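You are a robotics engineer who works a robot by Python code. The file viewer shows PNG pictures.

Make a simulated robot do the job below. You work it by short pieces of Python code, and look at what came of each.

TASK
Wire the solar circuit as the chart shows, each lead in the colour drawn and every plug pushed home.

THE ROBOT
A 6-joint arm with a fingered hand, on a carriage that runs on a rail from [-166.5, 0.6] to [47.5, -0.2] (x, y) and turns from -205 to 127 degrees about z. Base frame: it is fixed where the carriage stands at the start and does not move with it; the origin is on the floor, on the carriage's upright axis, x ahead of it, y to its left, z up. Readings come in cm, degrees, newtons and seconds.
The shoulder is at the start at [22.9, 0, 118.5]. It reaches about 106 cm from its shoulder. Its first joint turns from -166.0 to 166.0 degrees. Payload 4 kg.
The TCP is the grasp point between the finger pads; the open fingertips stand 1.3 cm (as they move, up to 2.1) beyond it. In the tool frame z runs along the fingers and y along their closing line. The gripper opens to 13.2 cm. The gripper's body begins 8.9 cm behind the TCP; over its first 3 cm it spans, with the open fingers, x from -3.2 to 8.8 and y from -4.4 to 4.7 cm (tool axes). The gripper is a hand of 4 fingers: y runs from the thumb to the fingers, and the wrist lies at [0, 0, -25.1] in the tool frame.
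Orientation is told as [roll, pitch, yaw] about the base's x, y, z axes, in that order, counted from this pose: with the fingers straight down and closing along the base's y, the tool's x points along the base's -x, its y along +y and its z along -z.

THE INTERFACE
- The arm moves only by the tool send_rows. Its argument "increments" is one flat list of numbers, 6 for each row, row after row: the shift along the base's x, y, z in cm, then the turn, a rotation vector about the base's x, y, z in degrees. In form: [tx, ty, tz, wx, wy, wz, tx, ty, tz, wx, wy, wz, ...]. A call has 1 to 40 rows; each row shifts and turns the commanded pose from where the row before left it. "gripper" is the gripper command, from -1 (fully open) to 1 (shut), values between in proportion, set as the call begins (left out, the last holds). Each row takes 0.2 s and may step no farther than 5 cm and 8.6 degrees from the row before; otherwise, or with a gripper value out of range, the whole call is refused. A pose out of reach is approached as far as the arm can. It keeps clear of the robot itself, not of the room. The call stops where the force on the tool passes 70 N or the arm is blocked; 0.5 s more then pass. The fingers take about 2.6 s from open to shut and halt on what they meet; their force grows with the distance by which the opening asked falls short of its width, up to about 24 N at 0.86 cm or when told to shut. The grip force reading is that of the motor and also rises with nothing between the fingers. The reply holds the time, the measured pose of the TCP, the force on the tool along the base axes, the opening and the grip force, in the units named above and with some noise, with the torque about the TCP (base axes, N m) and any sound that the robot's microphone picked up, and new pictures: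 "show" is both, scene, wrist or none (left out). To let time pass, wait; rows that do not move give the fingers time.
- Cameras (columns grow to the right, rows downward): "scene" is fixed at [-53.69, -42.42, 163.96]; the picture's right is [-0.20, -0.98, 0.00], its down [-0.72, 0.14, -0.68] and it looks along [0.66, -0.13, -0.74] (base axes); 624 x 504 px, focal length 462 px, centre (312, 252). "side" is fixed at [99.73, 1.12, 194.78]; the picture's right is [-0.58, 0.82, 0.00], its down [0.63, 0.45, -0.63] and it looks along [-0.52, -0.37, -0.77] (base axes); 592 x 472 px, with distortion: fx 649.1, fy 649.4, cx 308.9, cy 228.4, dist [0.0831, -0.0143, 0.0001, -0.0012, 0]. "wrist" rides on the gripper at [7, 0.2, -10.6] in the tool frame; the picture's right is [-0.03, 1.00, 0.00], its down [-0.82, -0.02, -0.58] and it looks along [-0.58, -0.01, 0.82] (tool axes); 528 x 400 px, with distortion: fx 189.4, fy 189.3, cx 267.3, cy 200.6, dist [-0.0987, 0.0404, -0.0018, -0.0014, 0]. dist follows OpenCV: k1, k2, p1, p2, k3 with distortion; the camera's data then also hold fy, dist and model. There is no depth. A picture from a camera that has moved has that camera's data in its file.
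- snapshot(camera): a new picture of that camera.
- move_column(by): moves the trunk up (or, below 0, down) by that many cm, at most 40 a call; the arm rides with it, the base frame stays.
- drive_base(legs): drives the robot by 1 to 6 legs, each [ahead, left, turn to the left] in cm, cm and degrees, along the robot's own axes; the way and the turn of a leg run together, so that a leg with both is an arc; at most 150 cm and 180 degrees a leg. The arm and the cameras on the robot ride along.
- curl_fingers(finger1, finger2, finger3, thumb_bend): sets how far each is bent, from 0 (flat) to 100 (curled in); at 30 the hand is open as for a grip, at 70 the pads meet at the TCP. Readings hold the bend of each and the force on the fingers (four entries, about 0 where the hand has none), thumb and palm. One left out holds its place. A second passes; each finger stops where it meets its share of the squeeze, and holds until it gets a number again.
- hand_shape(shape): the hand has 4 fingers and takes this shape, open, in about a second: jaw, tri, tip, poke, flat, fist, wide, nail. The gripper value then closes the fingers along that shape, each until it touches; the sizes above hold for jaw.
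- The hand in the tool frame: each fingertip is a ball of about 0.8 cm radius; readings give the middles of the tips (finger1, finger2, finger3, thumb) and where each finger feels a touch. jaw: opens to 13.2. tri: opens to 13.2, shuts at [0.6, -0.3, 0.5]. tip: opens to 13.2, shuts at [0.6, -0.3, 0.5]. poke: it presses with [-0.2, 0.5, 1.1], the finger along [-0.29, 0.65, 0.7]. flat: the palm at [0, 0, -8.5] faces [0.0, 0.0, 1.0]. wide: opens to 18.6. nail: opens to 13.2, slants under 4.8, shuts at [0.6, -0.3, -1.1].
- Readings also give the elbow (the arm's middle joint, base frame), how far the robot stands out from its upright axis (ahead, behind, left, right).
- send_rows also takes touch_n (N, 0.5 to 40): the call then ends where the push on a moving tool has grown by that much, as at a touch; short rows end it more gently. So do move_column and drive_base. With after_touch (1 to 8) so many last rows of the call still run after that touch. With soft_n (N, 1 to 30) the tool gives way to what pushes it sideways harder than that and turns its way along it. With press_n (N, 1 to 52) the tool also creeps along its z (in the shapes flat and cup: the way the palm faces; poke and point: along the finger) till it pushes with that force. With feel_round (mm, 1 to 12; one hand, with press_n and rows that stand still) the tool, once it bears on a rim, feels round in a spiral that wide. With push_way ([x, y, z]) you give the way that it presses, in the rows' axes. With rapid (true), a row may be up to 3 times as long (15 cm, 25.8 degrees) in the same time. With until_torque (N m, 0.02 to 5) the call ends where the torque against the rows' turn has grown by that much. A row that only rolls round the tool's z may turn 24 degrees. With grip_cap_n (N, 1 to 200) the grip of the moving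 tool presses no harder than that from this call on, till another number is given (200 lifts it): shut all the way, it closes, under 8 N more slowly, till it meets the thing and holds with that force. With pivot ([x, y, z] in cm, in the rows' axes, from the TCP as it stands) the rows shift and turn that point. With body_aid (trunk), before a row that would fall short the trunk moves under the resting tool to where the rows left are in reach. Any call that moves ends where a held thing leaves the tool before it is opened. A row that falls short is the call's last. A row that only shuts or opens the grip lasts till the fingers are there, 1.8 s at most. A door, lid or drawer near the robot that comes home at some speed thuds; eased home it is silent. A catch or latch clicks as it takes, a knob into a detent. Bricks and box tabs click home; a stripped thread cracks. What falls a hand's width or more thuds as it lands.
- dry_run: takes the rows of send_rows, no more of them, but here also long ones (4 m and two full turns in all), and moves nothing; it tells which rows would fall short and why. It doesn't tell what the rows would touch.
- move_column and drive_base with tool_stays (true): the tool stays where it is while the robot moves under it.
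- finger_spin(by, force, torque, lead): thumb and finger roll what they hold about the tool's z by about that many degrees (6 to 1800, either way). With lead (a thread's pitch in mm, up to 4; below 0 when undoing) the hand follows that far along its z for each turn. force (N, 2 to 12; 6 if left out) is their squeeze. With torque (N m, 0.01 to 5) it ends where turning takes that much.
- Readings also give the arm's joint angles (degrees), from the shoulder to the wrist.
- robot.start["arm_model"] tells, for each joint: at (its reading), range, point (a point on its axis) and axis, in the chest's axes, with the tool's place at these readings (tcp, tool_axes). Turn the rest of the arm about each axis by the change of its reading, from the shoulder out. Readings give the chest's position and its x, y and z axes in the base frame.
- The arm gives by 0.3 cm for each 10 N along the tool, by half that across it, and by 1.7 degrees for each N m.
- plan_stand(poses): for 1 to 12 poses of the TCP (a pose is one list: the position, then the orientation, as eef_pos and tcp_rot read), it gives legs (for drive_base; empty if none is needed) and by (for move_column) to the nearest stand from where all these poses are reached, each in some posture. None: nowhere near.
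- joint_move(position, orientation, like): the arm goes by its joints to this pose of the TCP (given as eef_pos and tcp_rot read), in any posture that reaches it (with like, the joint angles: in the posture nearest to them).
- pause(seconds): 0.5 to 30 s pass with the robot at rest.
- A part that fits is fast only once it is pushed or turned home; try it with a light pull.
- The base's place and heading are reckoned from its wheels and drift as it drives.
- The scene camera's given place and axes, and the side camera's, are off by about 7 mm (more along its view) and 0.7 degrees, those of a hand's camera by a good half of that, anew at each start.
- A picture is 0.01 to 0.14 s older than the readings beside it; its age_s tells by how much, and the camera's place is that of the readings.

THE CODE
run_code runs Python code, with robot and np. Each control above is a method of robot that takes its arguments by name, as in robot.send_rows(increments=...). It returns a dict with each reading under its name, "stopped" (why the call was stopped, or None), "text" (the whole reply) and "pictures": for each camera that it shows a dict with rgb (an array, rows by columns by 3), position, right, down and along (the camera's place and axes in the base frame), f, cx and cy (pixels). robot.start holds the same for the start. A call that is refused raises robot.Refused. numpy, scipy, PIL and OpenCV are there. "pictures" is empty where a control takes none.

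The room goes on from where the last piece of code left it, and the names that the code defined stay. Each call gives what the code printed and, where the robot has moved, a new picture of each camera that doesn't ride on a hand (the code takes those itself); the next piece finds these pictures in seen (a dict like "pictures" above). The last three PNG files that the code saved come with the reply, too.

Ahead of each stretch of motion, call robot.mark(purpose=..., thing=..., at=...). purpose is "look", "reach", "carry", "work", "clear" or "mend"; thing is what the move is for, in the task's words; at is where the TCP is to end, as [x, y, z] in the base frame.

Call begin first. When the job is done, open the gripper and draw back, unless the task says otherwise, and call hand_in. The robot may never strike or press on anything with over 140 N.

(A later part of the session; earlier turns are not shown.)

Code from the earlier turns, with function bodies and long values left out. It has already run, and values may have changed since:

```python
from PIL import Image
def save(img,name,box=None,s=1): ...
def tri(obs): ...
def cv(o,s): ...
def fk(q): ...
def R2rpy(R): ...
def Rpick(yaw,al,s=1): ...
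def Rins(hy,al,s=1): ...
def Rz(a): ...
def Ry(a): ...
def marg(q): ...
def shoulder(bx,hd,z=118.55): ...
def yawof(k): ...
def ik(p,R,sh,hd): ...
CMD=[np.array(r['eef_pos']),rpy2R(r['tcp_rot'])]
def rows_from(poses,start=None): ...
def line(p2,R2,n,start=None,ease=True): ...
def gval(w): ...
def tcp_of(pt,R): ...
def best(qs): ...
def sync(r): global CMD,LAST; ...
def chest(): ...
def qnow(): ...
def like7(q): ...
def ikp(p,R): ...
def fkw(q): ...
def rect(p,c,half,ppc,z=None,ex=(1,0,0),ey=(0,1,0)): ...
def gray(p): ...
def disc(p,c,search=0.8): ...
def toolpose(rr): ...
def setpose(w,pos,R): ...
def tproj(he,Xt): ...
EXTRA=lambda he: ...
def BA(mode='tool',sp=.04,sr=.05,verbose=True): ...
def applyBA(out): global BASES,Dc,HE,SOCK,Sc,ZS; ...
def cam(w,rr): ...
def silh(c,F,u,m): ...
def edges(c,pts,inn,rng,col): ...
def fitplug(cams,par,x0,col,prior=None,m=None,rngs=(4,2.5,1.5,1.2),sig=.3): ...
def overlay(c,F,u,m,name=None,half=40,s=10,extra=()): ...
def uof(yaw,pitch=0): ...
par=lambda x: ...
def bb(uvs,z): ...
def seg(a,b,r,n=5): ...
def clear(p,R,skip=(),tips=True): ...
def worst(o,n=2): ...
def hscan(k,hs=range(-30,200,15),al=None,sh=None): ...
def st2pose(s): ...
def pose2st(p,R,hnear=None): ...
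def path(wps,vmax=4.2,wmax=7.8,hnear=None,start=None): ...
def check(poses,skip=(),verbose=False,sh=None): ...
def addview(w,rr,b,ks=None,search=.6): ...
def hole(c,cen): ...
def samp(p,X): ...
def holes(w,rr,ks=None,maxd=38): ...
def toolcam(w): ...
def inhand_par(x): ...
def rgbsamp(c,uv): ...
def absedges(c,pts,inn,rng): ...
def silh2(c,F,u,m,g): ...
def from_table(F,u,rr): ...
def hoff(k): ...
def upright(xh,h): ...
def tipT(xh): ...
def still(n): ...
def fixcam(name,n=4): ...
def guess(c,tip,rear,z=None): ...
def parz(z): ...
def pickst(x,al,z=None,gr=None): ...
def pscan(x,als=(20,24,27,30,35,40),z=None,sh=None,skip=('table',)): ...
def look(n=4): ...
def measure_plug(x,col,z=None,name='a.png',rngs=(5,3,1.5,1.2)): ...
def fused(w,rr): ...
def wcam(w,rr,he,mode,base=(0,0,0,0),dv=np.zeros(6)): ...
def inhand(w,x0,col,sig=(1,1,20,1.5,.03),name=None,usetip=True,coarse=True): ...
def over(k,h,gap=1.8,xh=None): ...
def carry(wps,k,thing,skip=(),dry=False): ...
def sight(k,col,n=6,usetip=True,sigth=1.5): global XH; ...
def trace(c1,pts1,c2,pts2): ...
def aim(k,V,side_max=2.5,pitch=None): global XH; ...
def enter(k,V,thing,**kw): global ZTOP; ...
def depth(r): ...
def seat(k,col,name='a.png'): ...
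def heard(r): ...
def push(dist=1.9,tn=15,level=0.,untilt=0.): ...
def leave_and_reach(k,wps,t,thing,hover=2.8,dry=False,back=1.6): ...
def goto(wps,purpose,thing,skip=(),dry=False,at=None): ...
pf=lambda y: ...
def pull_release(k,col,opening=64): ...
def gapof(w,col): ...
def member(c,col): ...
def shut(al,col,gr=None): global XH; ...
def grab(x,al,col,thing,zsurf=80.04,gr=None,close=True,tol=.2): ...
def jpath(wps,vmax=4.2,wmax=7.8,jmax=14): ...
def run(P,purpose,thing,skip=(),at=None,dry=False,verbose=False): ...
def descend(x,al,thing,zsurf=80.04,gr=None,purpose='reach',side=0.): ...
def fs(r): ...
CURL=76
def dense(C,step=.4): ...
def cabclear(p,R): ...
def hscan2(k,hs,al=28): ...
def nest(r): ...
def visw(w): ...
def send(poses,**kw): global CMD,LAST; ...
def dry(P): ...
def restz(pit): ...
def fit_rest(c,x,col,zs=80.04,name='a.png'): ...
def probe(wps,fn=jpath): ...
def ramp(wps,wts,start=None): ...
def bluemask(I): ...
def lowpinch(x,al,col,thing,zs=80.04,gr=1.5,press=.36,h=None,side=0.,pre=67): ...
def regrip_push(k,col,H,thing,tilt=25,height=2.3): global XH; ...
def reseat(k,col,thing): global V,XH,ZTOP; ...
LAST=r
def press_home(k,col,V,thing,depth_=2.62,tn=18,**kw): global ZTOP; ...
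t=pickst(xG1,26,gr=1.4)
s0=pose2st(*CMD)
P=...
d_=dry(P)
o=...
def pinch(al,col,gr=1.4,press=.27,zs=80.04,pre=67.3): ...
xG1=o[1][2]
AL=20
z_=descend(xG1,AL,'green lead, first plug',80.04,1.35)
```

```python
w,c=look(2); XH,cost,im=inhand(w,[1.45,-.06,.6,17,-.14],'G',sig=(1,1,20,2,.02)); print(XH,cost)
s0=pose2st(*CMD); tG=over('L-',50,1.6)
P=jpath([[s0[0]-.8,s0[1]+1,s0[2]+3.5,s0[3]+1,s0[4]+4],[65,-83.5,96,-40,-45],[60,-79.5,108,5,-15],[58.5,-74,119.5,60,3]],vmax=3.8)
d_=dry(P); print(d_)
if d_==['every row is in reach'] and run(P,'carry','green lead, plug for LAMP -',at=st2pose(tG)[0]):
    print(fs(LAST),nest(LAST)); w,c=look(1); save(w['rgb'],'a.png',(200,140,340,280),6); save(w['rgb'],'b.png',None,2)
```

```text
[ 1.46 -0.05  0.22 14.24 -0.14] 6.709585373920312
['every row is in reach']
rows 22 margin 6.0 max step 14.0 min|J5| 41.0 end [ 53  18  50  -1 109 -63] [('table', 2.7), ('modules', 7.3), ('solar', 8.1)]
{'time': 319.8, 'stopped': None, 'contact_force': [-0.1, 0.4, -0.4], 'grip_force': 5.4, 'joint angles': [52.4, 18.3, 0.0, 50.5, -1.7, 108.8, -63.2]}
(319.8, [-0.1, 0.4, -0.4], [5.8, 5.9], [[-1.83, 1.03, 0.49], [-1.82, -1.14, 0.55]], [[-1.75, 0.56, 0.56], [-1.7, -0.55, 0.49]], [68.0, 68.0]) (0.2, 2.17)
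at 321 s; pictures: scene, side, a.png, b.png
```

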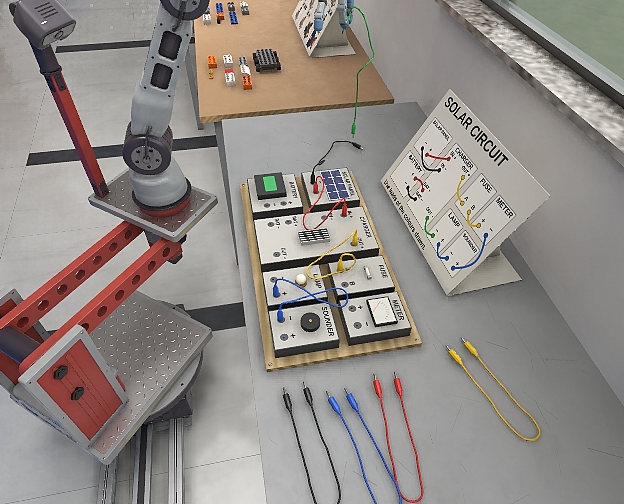

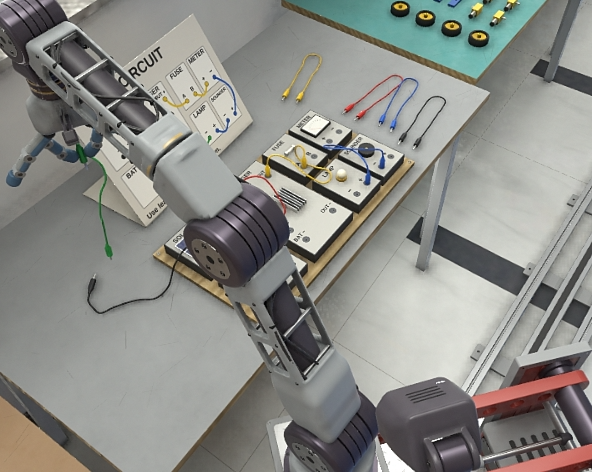

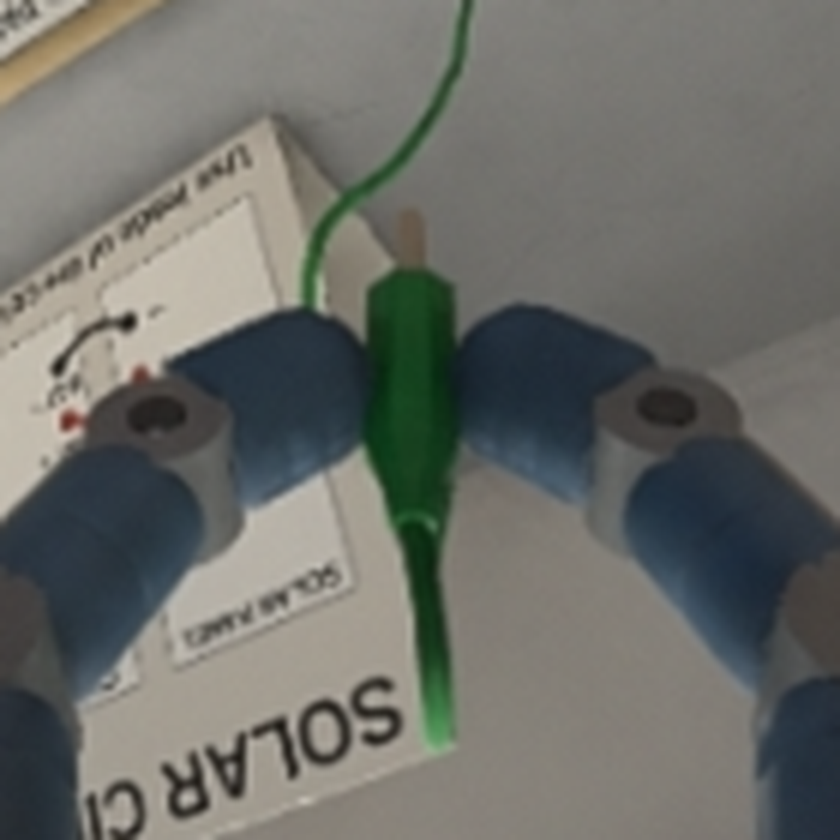

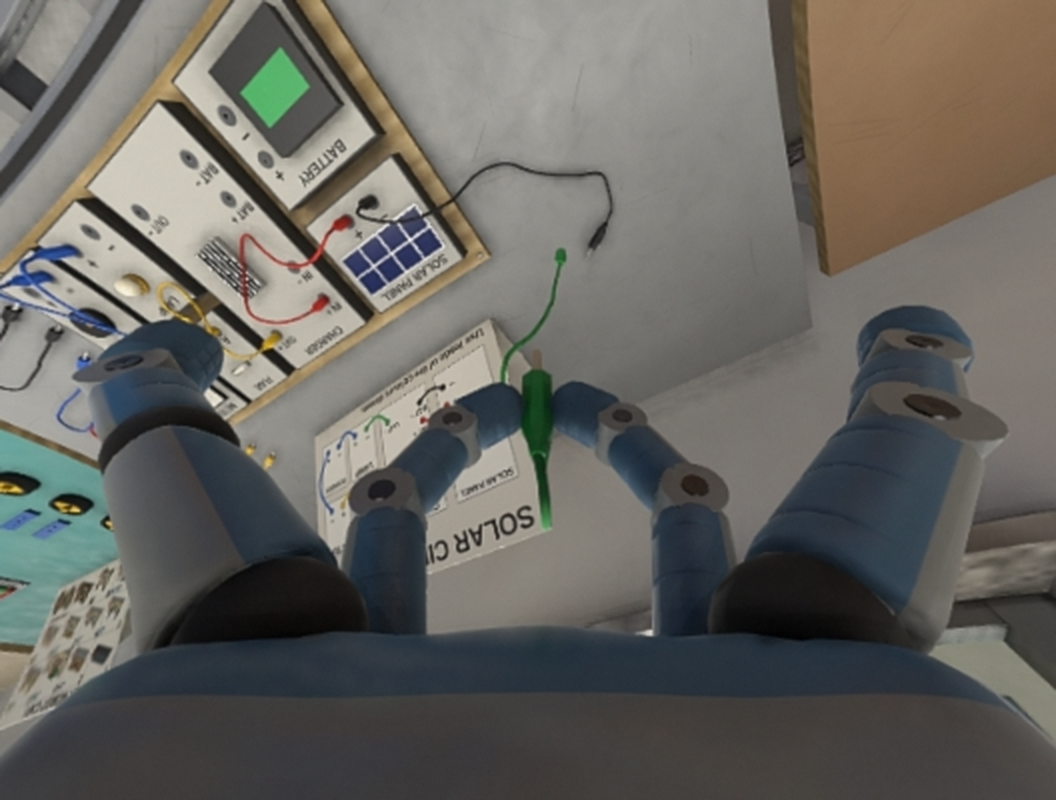

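```python
def greenmask(I): I=I.astype(int); return (I[...,1]-I[...,0]>35)&(I[...,1]-I[...,2]>25)
def lowend(a,b,mask,ba,bb_):
    m=mask(a['rgb'])[ba[1]:ba[3],ba[0]:ba[2]]; v,u=np.nonzero(m); k=v>=v.max()-6; pa=(u[k].mean()+ba[0],v[k].mean()+ba[1])
    m=mask(b['rgb'])[bb_[1]:bb_[3],bb_[0]:bb_[2]]; v,u=np.nonzero(m); k=v>=v.max()-7; pb=(u[k].mean()+bb_[0],v[k].mean()+bb_[1])
    return tri([(a,pa),(b,pb)])
for i in range(2): print(lowend(fixcam('scene',1),fixcam('side',1),greenmask,(335,100,375,145),(90,225,130,275)))
print(pose2st(*CMD),fs(robot.snapshot(camera='wrist')) if False else '')
for hh,tl,pos in ((50,0,(47.2,-48,122.5)),(40,0,(48,-48.7,122.5)),(50,-4,(47.2,-48,122.5))):
    P=ramp([[55,-61,123.5,55,1],[pos[0],pos[1],124.3,hh,tl]],[1,2,3,4,5,5,5,4,3,2,1]); P+=[st2pose(np.array([*pos,hh,tl]))]
    print(np.round(ikp(*P[-1])),dry(P))
```

```text
(array([ 56.96, -77.94,  88.82]), [0.056003108433775386, 0.05600310843381807])
(array([ 56.96, -77.95,  88.83]), [0.04200356649632376, 0.042003566496305454])
[ 58.5 -74.  119.5  60.    3. ] 
[ 79. -11.  80.  -0. 111. -79.] ['every row is in reach']
[ 76. -11.  80.  -0. 111. -66.] ['every row is in reach']
[ 79.  -9.  78.   1. 115. -79.] ['would fall short: row 9, 11 (row 9: joint 5 at its end (1 is at the shoulder); short by 1.7 cm and 1.0 degrees; another posture of the arm reaches the last pose; with body_aid the robot looks for a place from which the rows are in reach)']
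at 323 s; pictures: scene, side
```

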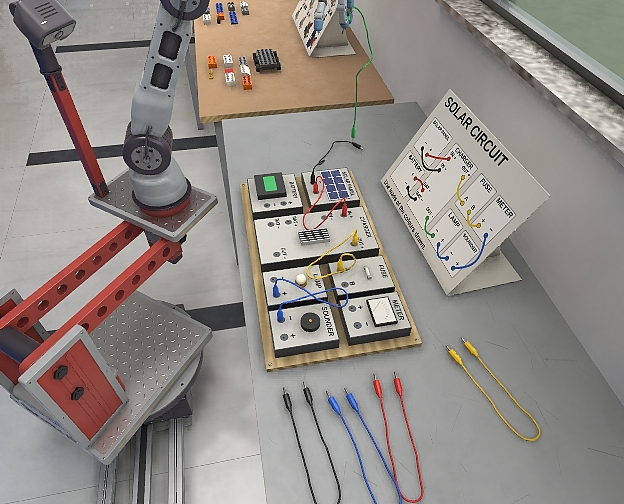

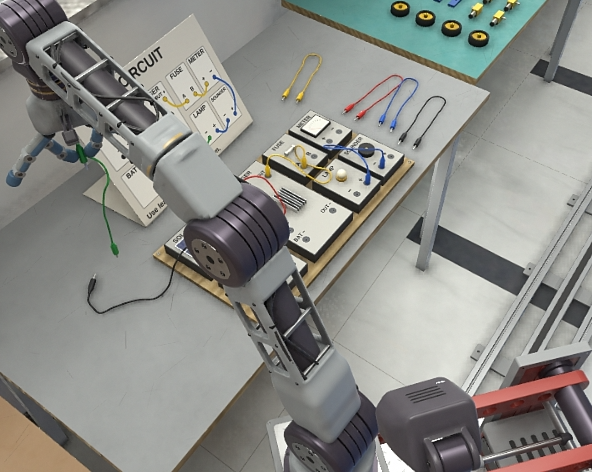

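```python
XH[4]=.05; XH[3]=16; tG=over('O-',55,1.6); print(tG)
P=ramp([[56.5,-58.5,121.5,55,1],[47.2,-47.6,121.3,50,0]],[1,2,3,4,5,6,6,5,4,3,2,1])
P=P+path([[46.9,-47.4,118.6,50,1],[39,-46.8,114.8,51,5],[29,-47,108,53,10],[22,-48.6,99,55,14],[tG[0]+.3,tG[1]+.1,tG[2]+2.5,55,tG[4]],tG],start=P[-1],vmax=3.4)
d_=dry(P); print(d_)
if d_==['every row is in reach'] and run(P,'carry','green lead, plug for CHARGER OUT -'):
    print(fs(LAST),nest(LAST)); V=sight('O-','G',n=4,sigth=3)
    sd=fixcam('side',3); save(sd['rgb'],'c.png',(200,170,380,330),5)
```

```text
[ 19.07 -49.86  88.88  55.    16.  ]
["would fall short: row 13, 14 (row 13: the arm would meet the robot's body; short by 1.1 cm and 0.0 degrees; another posture of the arm reaches the last pose; with body_aid the robot looks for a place from which the rows are in reach)"]
at 323 s; pictures: scene, side
```

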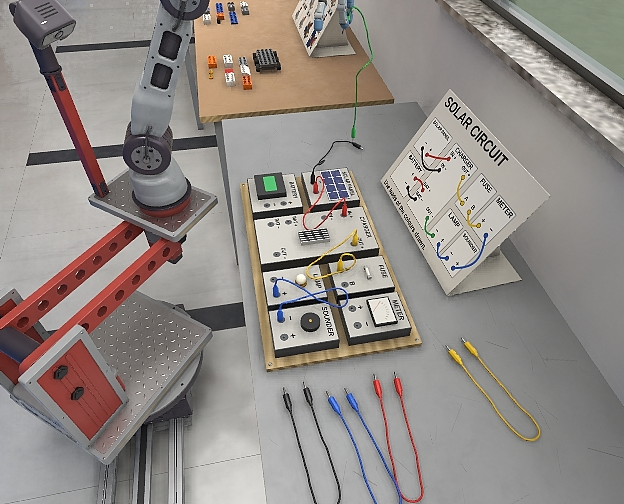

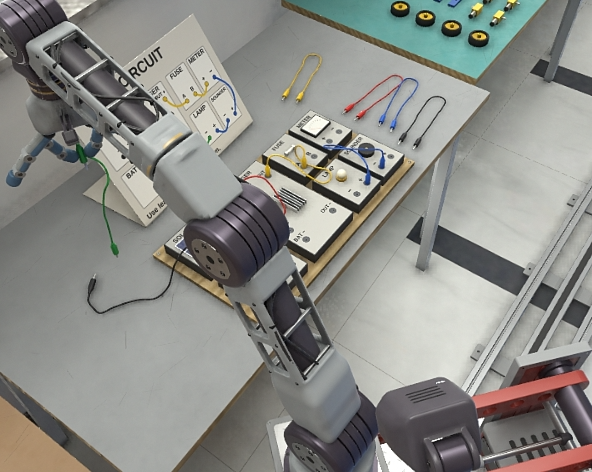

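```python
P=ramp([[56.5,-58.5,121.3,55,0],[47.2,-47.8,121,50,-3]],[1,2,3,4,5,6,6,5,4,3,2,1])
P=P+path([[46.9,-47.6,118.4,50,-4],[39,-47,114.6,51,-1],[29,-47,108,53,7],[22,-48.6,99,55,13],[tG[0]+.3,tG[1]+.1,tG[2]+2.5,55,tG[4]],tG],start=P[-1],vmax=3.4)
d_=dry(P); print(d_,[np.round(ikp(*p))[[1,4]].tolist() for p in P[8:18]])
if d_==['every row is in reach'] and run(P,'carry','green lead, plug for CHARGER OUT -'):
    print(fs(LAST),nest(LAST)); V=sight('O-','G',n=4,sigth=3)
    sd=fixcam('side',3); save(sd['rgb'],'c.png',(200,170,380,330),5)
```

```text
['every row is in reach'] [[-9.0, 111.0], [-10.0, 111.0], [-10.0, 111.0], [-10.0, 111.0], [-11.0, 110.0], [-11.0, 105.0], [-10.0, 102.0], [-9.0, 99.0], [-8.0, 95.0], [-7.0, 90.0]]
rows 27 margin 4.0 max step 6.0 min|J5| 43.0 end [ 110    9  114   10   43 -122] [('modules', 4.5), ('sink', 6.3), ('board', 7.5)]
{'time': 328.3, 'stopped': None, 'contact_force': [0.3, 0.7, 0.0], 'grip_force': 6.0, 'joint angles': [110.0, 8.5, 0.0, 114.2, 9.2, 43.0, -121.0]}
(328.3, [0.3, 0.7, 0.0], [5.8, 5.9], [[-1.83, 1.03, 0.49], [-1.82, -1.14, 0.55]], [[-1.85, 0.57, 0.43], [-1.76, -0.63, 0.5]], [68.0, 68.0]) (0.08, 2.17)
in hand [ 1.46 -0.05  0.22 16.    0.05] -> [ 1.38 -0.05  0.14 16.02  0.04] 8.0 disc (array([0.13, 0.14, 0.  ]), 0.012, 0.832)
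hole [-0.15  0.1   0.  ] 0.8 before [[-0.15, 0.13, 0.71, 35.74], [-0.12, 0.14, 0.95, 31.13], [-0.12, 0.14, 0.95, 30.88], [-0.14, 0.15, 0.84, 20.18]]
at 329 s; pictures: scene, side, a.png, b.png, c.png
```

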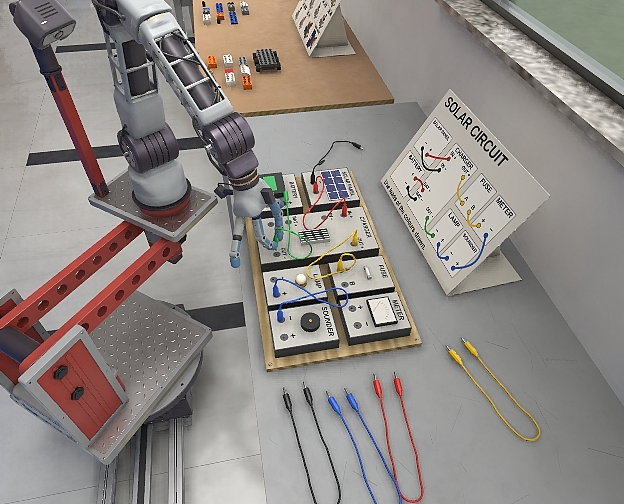

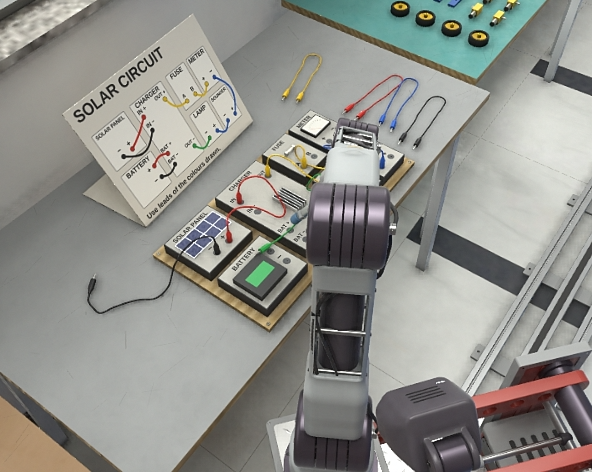

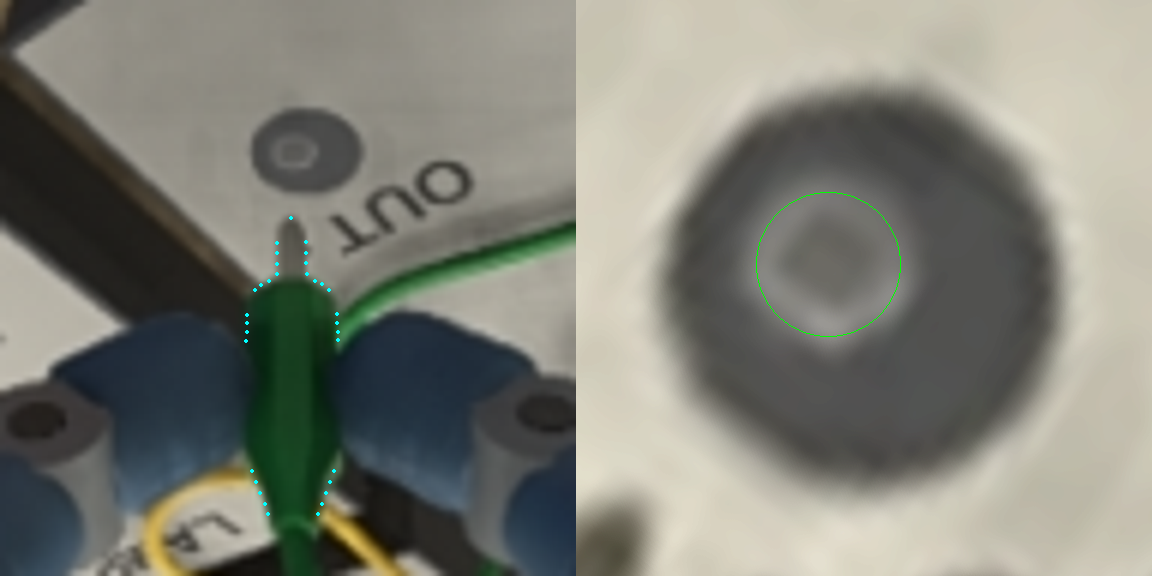

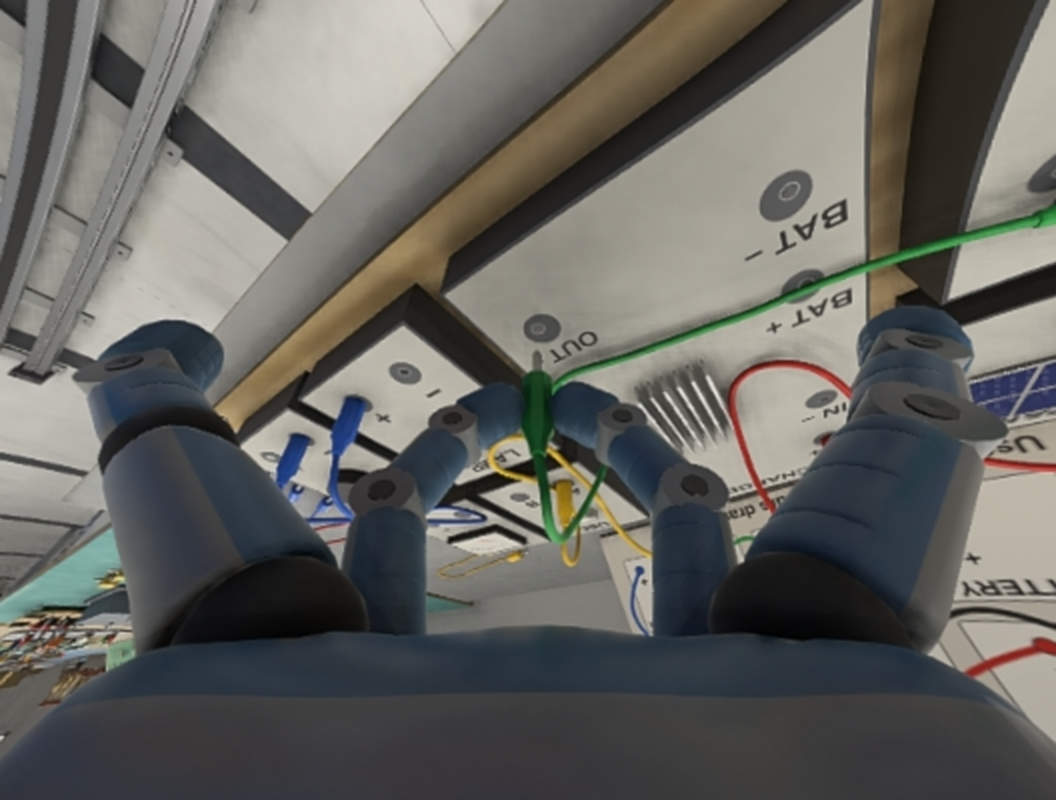

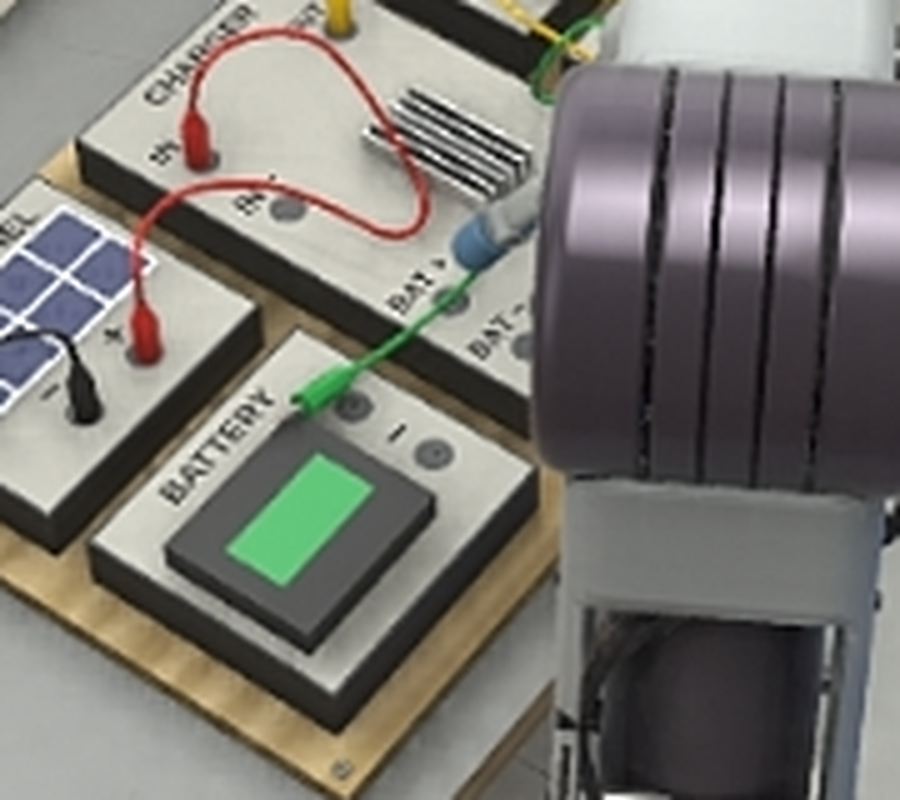

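```python
dep=enter('O-',V,'green lead, plug into CHARGER OUT -',side_max=2.5); print(fs(LAST))
if dep>.3:
    r=push(2.62-dep,18,level=.7); print(fs(r)); x2,F=seat('O-','G')
    if heard(r) and F[2]<.2: ok=pull_release('O-','G')
sd=fixcam('side',6); save(sd['rgb'],'b.png',(230,205,320,285),10); sc=fixcam('scene',6); save(sc['rgb'],'c.png',(255,175,335,275),10)
```

```text
shift [ 0.03 -0.02 -1.54] turn [-0.24 -0.01  0.  ]
depth 0.68 stopped True F [0.3, 0.8, -1.5] fingers [0.0, 5.4, 5.7, 0.1, 0.0, 0.1] []
(331.2, [0.3, 0.8, -1.5], [5.4, 5.7], [[-1.83, 1.03, 0.49], [-1.82, -1.14, 0.55]], [[-1.8, 0.53, 0.53], [-1.86, -0.62, 0.53]], [68.0, 68.0])
depth 1.91 stopped False F [0.2, 1.2, 10.5] fingers [0.0, 8.0, 8.6, 0.1, 0.0, 0.0] ['heard: snap']
None
(333.5, [0.2, 1.2, 10.5], [8.0, 8.6], [[-1.83, 1.03, 0.49], [-1.79, -1.17, 0.36]], [[-1.87, 0.46, 0.43], [-1.78, -0.59, 0.28]], [69.0, 68.0])
in hand [ 1.13 -0.1  -0.94 17.35  0.05] body front [-0.21  0.17 -0.11]
pull [-0.46, 0.65, -2.25] []
pull [-1.06, 0.67, -4.26] []
in hand [ 1.4  -0.15 -1.67 16.7   0.04] body front [-0.09  0.24 -0.18]
released [0.0, 0.0, 0.0, 0.0, 0.1, 0.0]
at 337 s; pictures: scene, side, a.png, b.png, c.png
```

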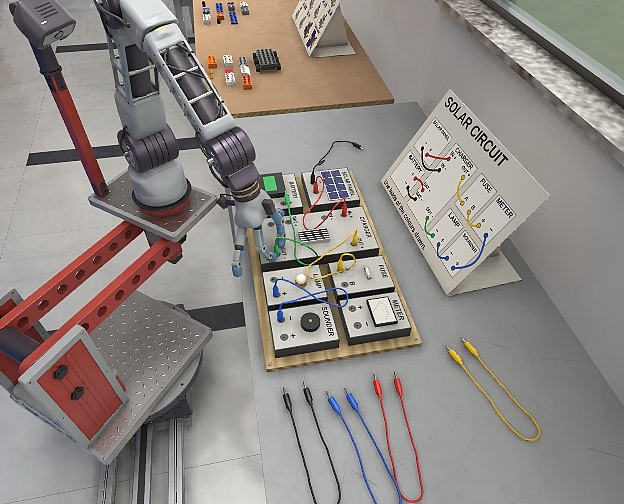

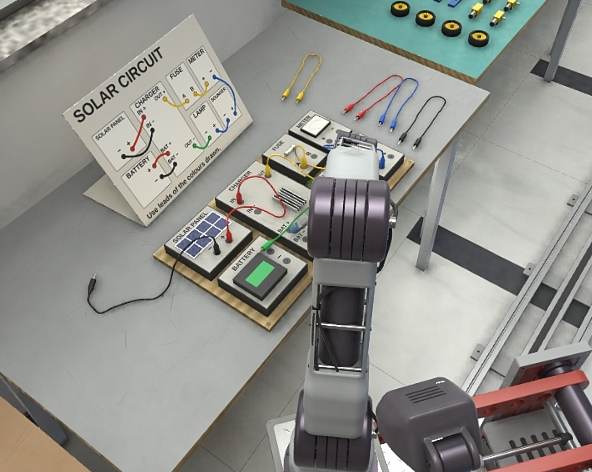

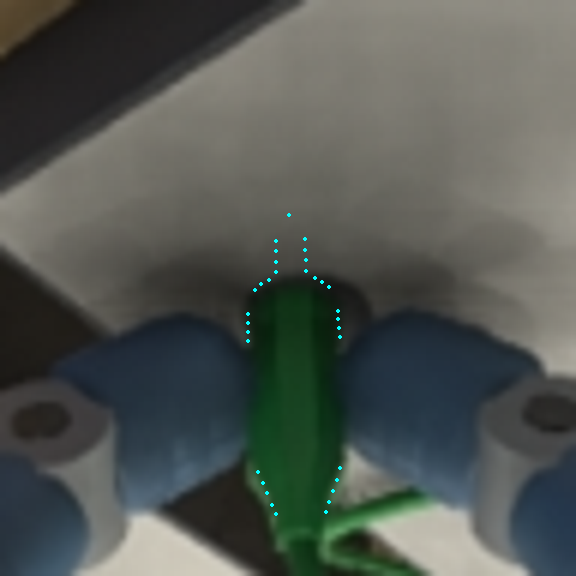

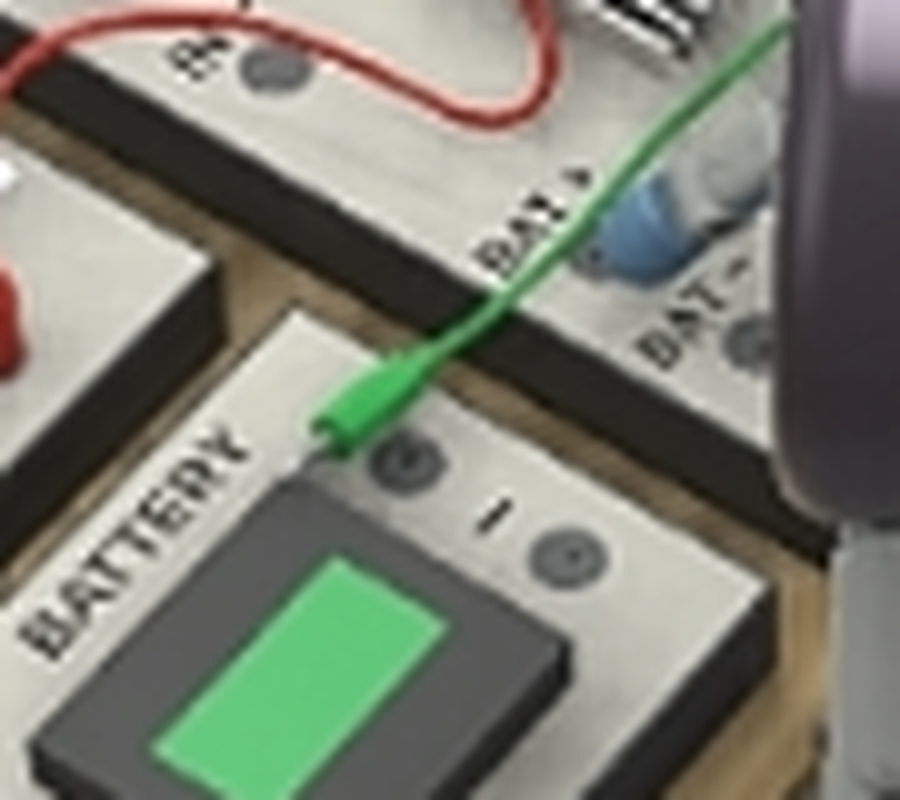

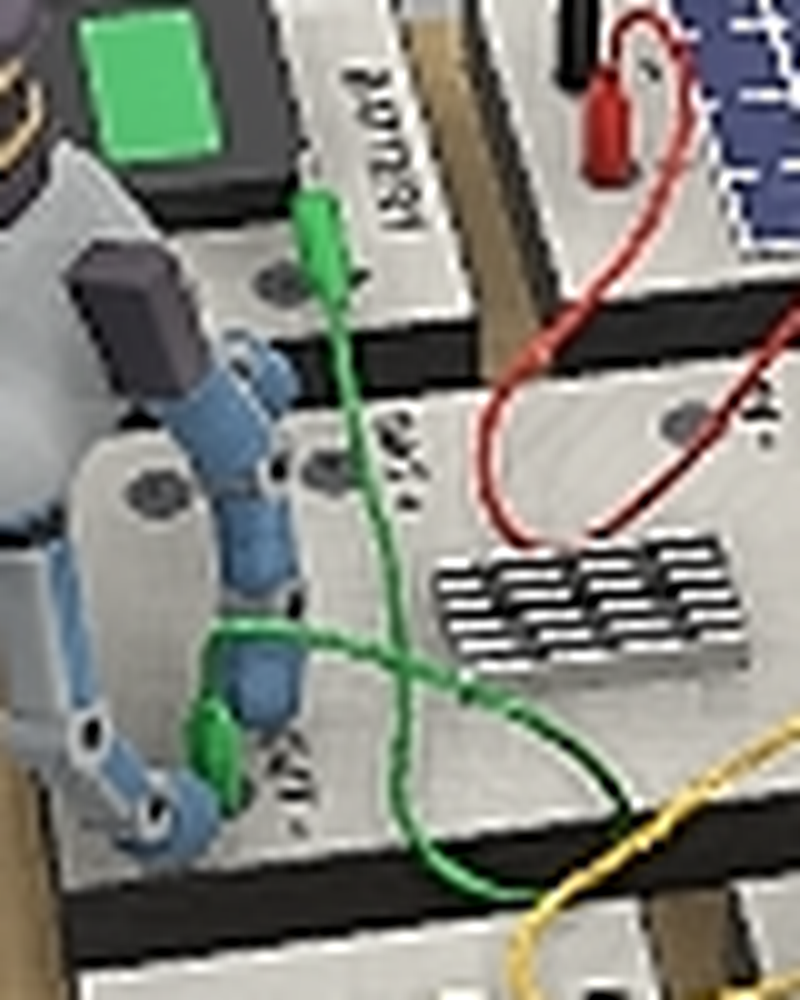

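```python
fd=cv((230,205),10); fs_=cv((255,175),10)
print(tri([(sd,fd(330,440)),(sc,fs_(312,195))]),tri([(sd,fd(432,362)),(sc,fs_(338,315))]))
y0=np.array([37.3,-55.5,85.5,-3,10.]); yG,s=fitplug([sc,sd],pf,y0,'G',rngs=(3,2,1.5,1.2)); print(yG,s.cost)
Image.fromarray(np.hstack([np.array(overlay(k,*pf(yG),None,half=18,s=14)) for k in (sc,sd)])).save('c.png')
def pick3(y,al,gr=1.35,n=0.):
    F,u,_=pf(y); g=F-u*gr; return np.array([*g,y[3],al-90-y[4]*1.0]) if False else np.array([*g,y[3],al-90-y[4]])
for al in (25,30,35,40,45):
    t=pick3(yG,al); p,R=st2pose(t); print(al,t,np.round(ikp(p,R)),worst(clear(p,R,('table','board')),3),cabclear(p,R))
```

```text
(array([ 37.77, -55.16,  85.9 ]), [0.03565896856356375, 0.035658968563551656]) (array([ 34.25, -55.22,  84.87]), [0.04524543077224721, 0.04524543077226304])
[ 37.83 -55.45  85.45 -10.66  -3.09] 28.197688964769824
25 [ 36.5  -55.2   85.52 -10.66 -61.91] [107.  33. 101.  38.  98. -60.] [('modules', 0.4), ('battery', 1.1), ('plug O-', 3.5)] {'red S+': (-0.4, [1.8, 9.7, -2.3])}
30 [ 36.5  -55.2   85.52 -10.66 -56.91] [107.  30. 102.  36.  95. -59.] [('modules', 0.4), ('battery', 1.1), ('plug S+', 3.2)] {'red S+': (-0.5, [1.8, 9.7, -2.3])}
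35 [ 36.5  -55.2   85.52 -10.66 -51.91] [105.  28. 103.  34.  91. -57.] [('modules', 0.4), ('battery', 1.1), ('plug S+', 2.9)] {'red S+': (-0.6, [1.8, 9.7, -2.3])}
40 [ 36.5  -55.2   85.52 -10.66 -46.91] [104.  25. 104.  32.  87. -56.] [('modules', 0.4), ('battery', 1.1), ('plug S+', 2.6)] {'red S+': (-0.6, [1.8, 9.7, -2.3])}
45 [ 36.5  -55.2   85.52 -10.66 -41.91] [103.  23. 106.  30.  84. -54.] [('modules', 0.4), ('battery', 1.1), ('plug S+', 2.4)] {'red S+': (-0.7, [1.8, 9.3, -3.4])}
at 337 s; pictures: c.png
```

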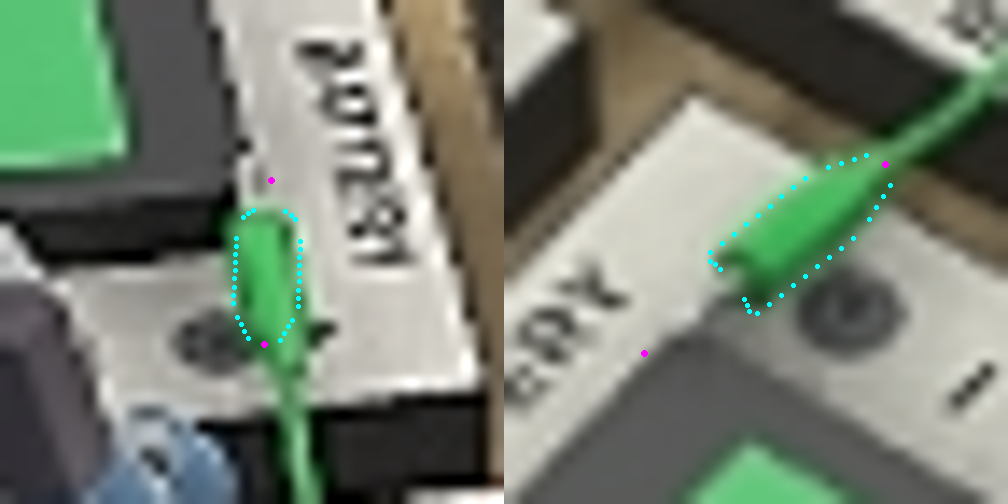

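```python
yG=np.array([37.65,-55.17,85.8,1,15.]); t=pick3(yG,38); p,R=st2pose(t); print(t,np.round(ikp(p,R)),worst(clear(p,R,('table','board')),4),cabclear(p,R))
s0=pose2st(*CMD)
P=path([[*(s0[:3]+uof(s0[3])*1.3+[0,0,3.2]),s0[3],s0[4]],[24,-48.5,95.5,40,2],[31,-53,96,12,-38],[t[0]-.6,t[1],t[2]+5.5,t[3],t[4]+3]])
d_=dry(P); print(d_,[cabclear(*p)['red S+'][0] for p in P])
if d_==['every row is in reach'] and run(P,'reach','green lead, second plug',skip=('O-',),at=p):
    w,c=look(5); save(w['rgb'],'b.png',None,2); sd=fixcam('side',5)
    y2,s=fitplug([c],pf,yG,'G',rngs=(4,2.5,1.5,1.2),prior=lambda y:(y-yG)[[2,4]]/[.15,4]); print(y2,s.cost); overlay(c,*pf(y2),'a.png',half=40,s=8)
    sc=fixcam('scene',4); save(sc['rgb'],'c.png',(255,200,375,320),8)
```

```text
[ 36.35 -55.19  85.45   1.   -67.  ] [105.  38.  93.  33. 108. -64.] [('modules', 0.4), ('battery', 1.6), ('sink', 2.0), ('plug S+', 2.2)] {'red S+': (-0.8, [1.8, 9.3, -3.4])}
['every row is in reach'] [6.3, 8.7, 10.1, 10.8, 10.8, 10.4, 9.7, 9.1, 8.7, 8.5, 8.5, 7.8, 6.3, 4.4, 3.3]
rows 15 margin 4.0 max step 11.0 min|J5| 41.0 end [105  34  91  33 111 -60] [('modules', 3.2), ('sink', 5.7), ('plug S+', 6.1)]
{'time': 340.0, 'stopped': None, 'contact_force': [0.1, -1.0, 0.1], 'grip_force': 0.1, 'joint angles': [104.8, 33.3, 0.0, 91.4, 33.2, 111.0, -60.1]}
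[ 37.67 -55.15  85.7   -0.6   15.15] 10.201541502758445
at 340 s; pictures: scene, side, b.png, a.png, c.png
```

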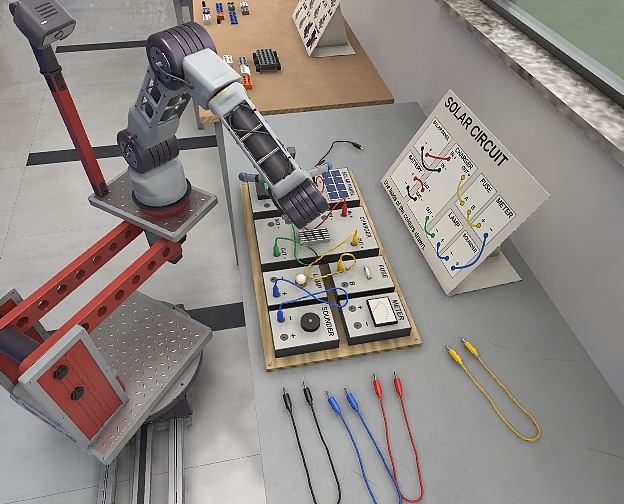

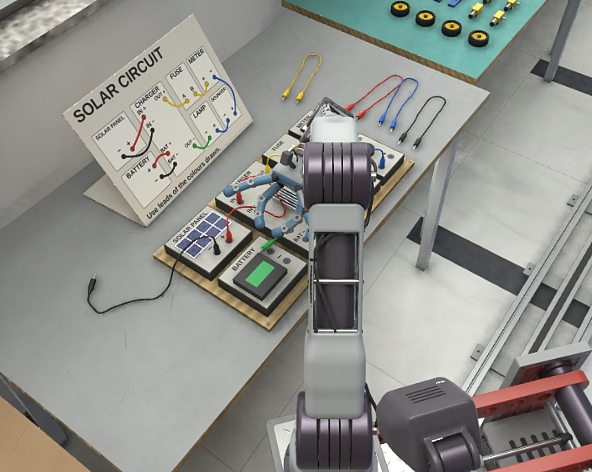

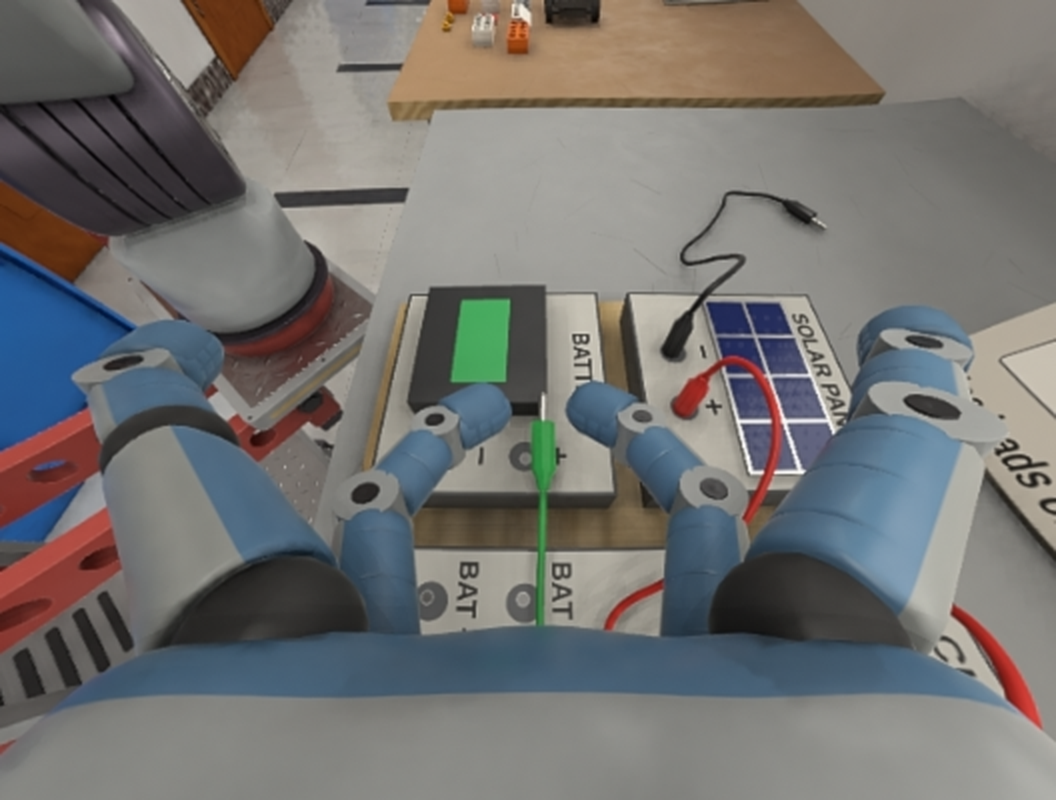

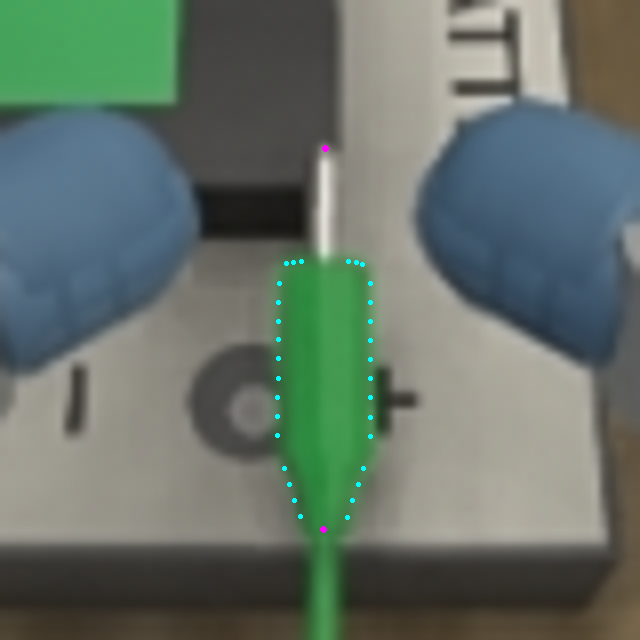

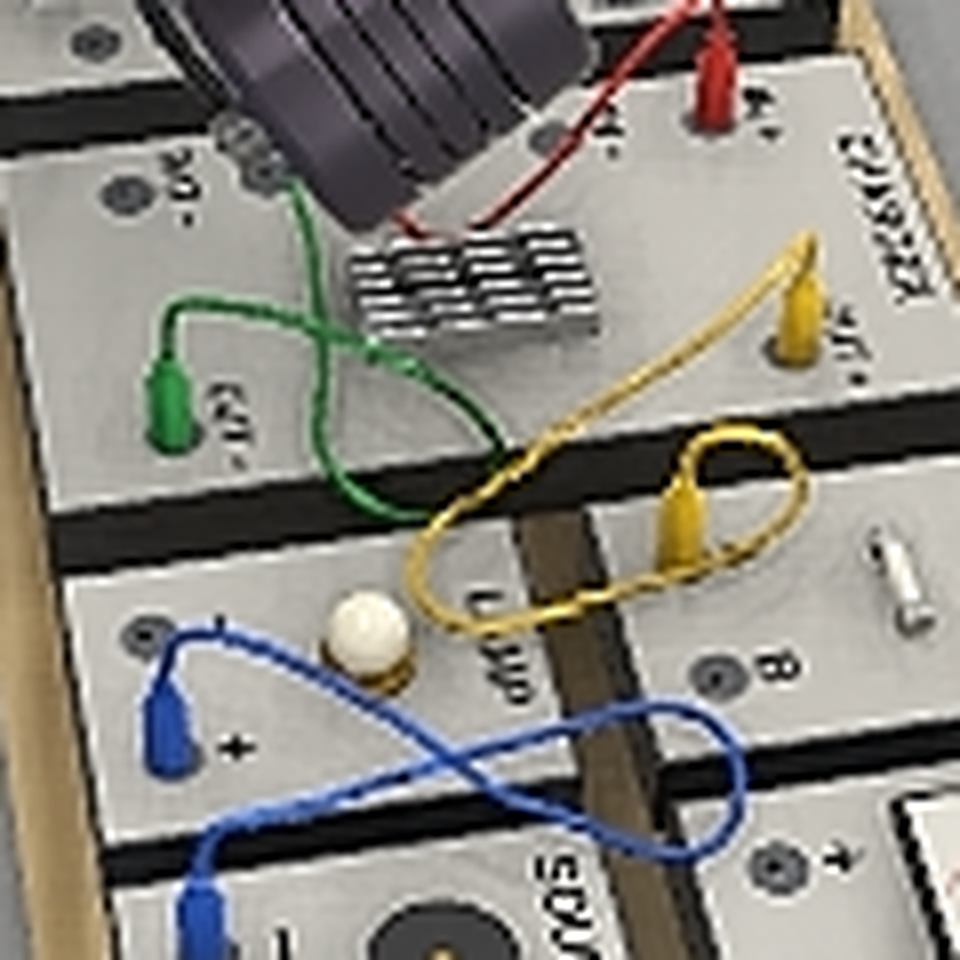

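```python
yG=y2; t=pick3(yG,38,1.25); t[2]-=.12; t[3]=0; print(t)
def airpinch(t,al,col,thing,gr=1.3):
    w=robot.snapshot(camera='wrist')['pictures']['wrist']; pf_,Rf=fused(w,LAST); p,R=st2pose(t); p=CMD[0]+p-pf_; R=R@Rf.T@CMD[1]
    robot.mark(purpose='reach',thing=thing,at=list(map(float,p)))
    dz=CMD[0][2]-p[2]; n=max(1,int(np.ceil((dz-1.4)/1.2)))
    r=send(line(p+[0,0,min(1.4,dz*.6)],R,n,ease=False)+[(p+[0,0,z],R) for z in (.7,.25,0,0) if z<dz*.5],touch_n=3); print('down',r['stopped'] is not None,fs(r))
    if r['stopped']: return False
    w,c=look(1); save(w['rgb'],'b.png',(200,140,340,280),6)
    XH[3]=al; ok=shut(al,col,gr); print(fs(LAST),nest(LAST)); return ok
airpinch(t,38,'G','green lead, second plug')
```

```text
[ 36.46 -55.14  85.25   0.   -67.15]
down False (342.9, [-0.2, 0.2, 0.5], [0.0, 0.1], [[-1.79, 1.84, 0.43], [-1.78, -1.78, 0.56]], [None, None], [64.0, 64.0])
[0.0, 7.4, 6.9, 0.0, 0.0, 0.0] [[-1.83, 1.02, 0.3], [-1.79, -1.11, 0.29]] [None, [-1.65, 0.6, 0.2], [-1.62, -0.6, 0.18], None]
in hand [ 1.44 -0.02 -0.29 38.14 -0.24] 15.5
(343.8, [-0.5, -0.7, 0.2], [7.4, 6.9], [[-1.83, 1.02, 0.3], [-1.79, -1.11, 0.29]], [[-1.65, 0.6, 0.2], [-1.62, -0.6, 0.18]], [69.0, 69.0]) (0.46, 2.13)
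at 344 s; pictures: scene, side, b.png, a.png
```

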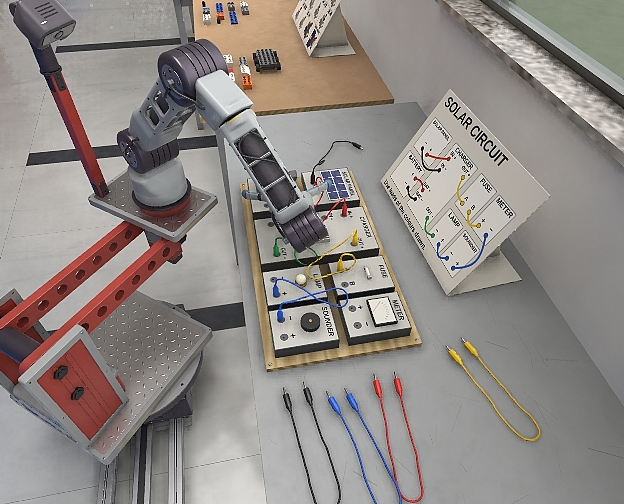

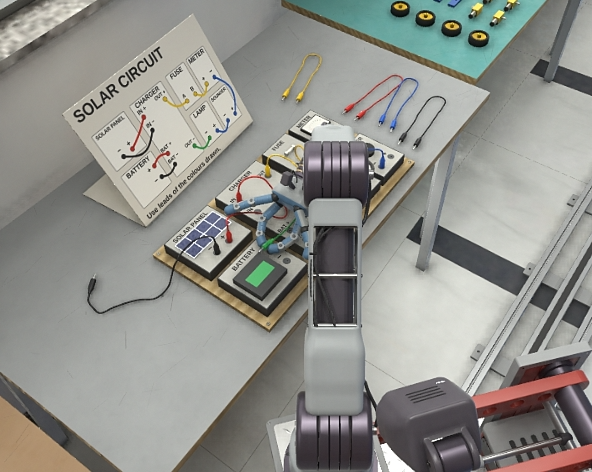

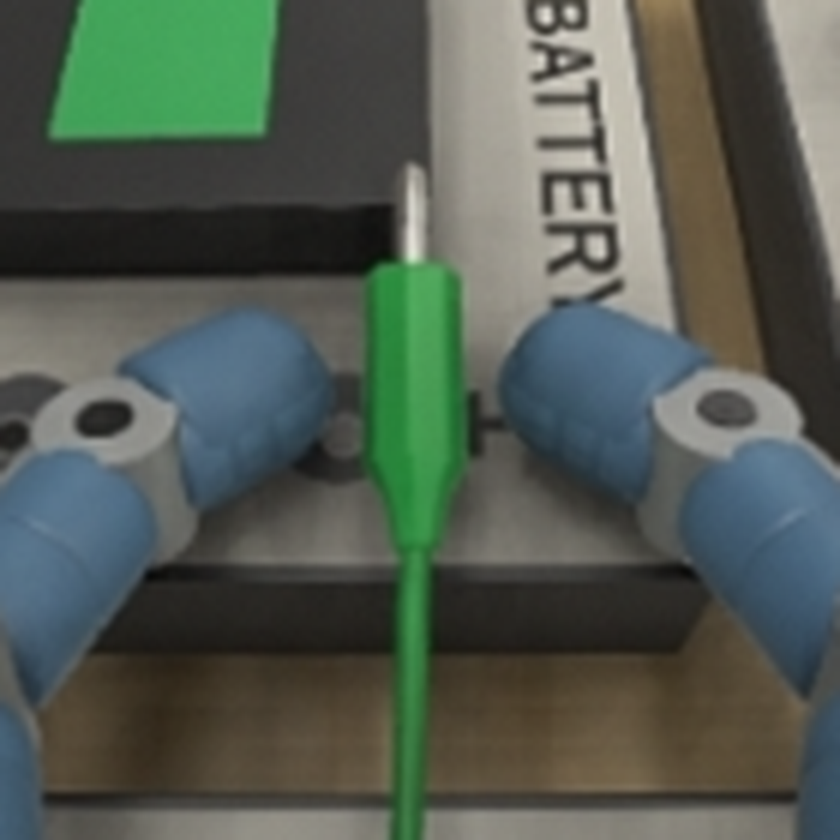

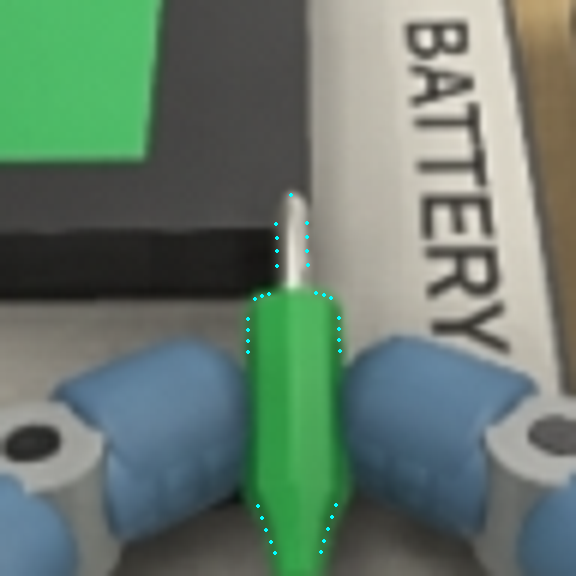

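```python
w,c=look(3); x2,cost,im=inhand(w,[1.3,0,0,38,.4],'G',sig=(1,1,20,4,.3),name='b.png'); print(x2,cost)
robot.mark(purpose='reach',thing='green lead, second plug: centre the pinch',at=list(map(float,CMD[0]+[0,0,.35])))
c0=[CMD[0].copy(),CMD[1].copy()]; r=robot.curl_fingers(finger2=66.3,finger3=66.3); LAST=r; print(fs(r))
r=send([(c0[0]+[-.05,0,.36],c0[1])]*2); r=sync(robot.curl_fingers(finger2=CURL,finger3=CURL)); XH[3]=38; print(fs(r),nest(r))
w,c=look(3); XH,cost,im=inhand(w,[1.3,0,0,38,.1],'G',sig=(1,1,20,4,.1),name='a.png'); print(XH,cost)
```

```text
[ 1.29 -0.01 -0.28 36.95  0.18] 14.514572253311984
(345.0, [0.7, -0.3, 0.2], [0.0, 0.0], [[-1.78, 1.54, 0.49], [-1.8, -1.48, 0.42]], [None, None], [66.0, 66.0])
(346.4, [0.2, 0.0, 0.2], [7.3, 7.2], [[-1.71, 0.87, 0.2], [-1.74, -0.81, 0.2]], [[-2.29, 0.54, 0.94], [-2.3, -0.56, 0.88]], [71.0, 71.0]) (-2.57, 1.68)
[ 0.72  0.23  6.47 39.15  0.04] 10.583909906088529
at 346 s; pictures: scene, side, b.png, a.png
```

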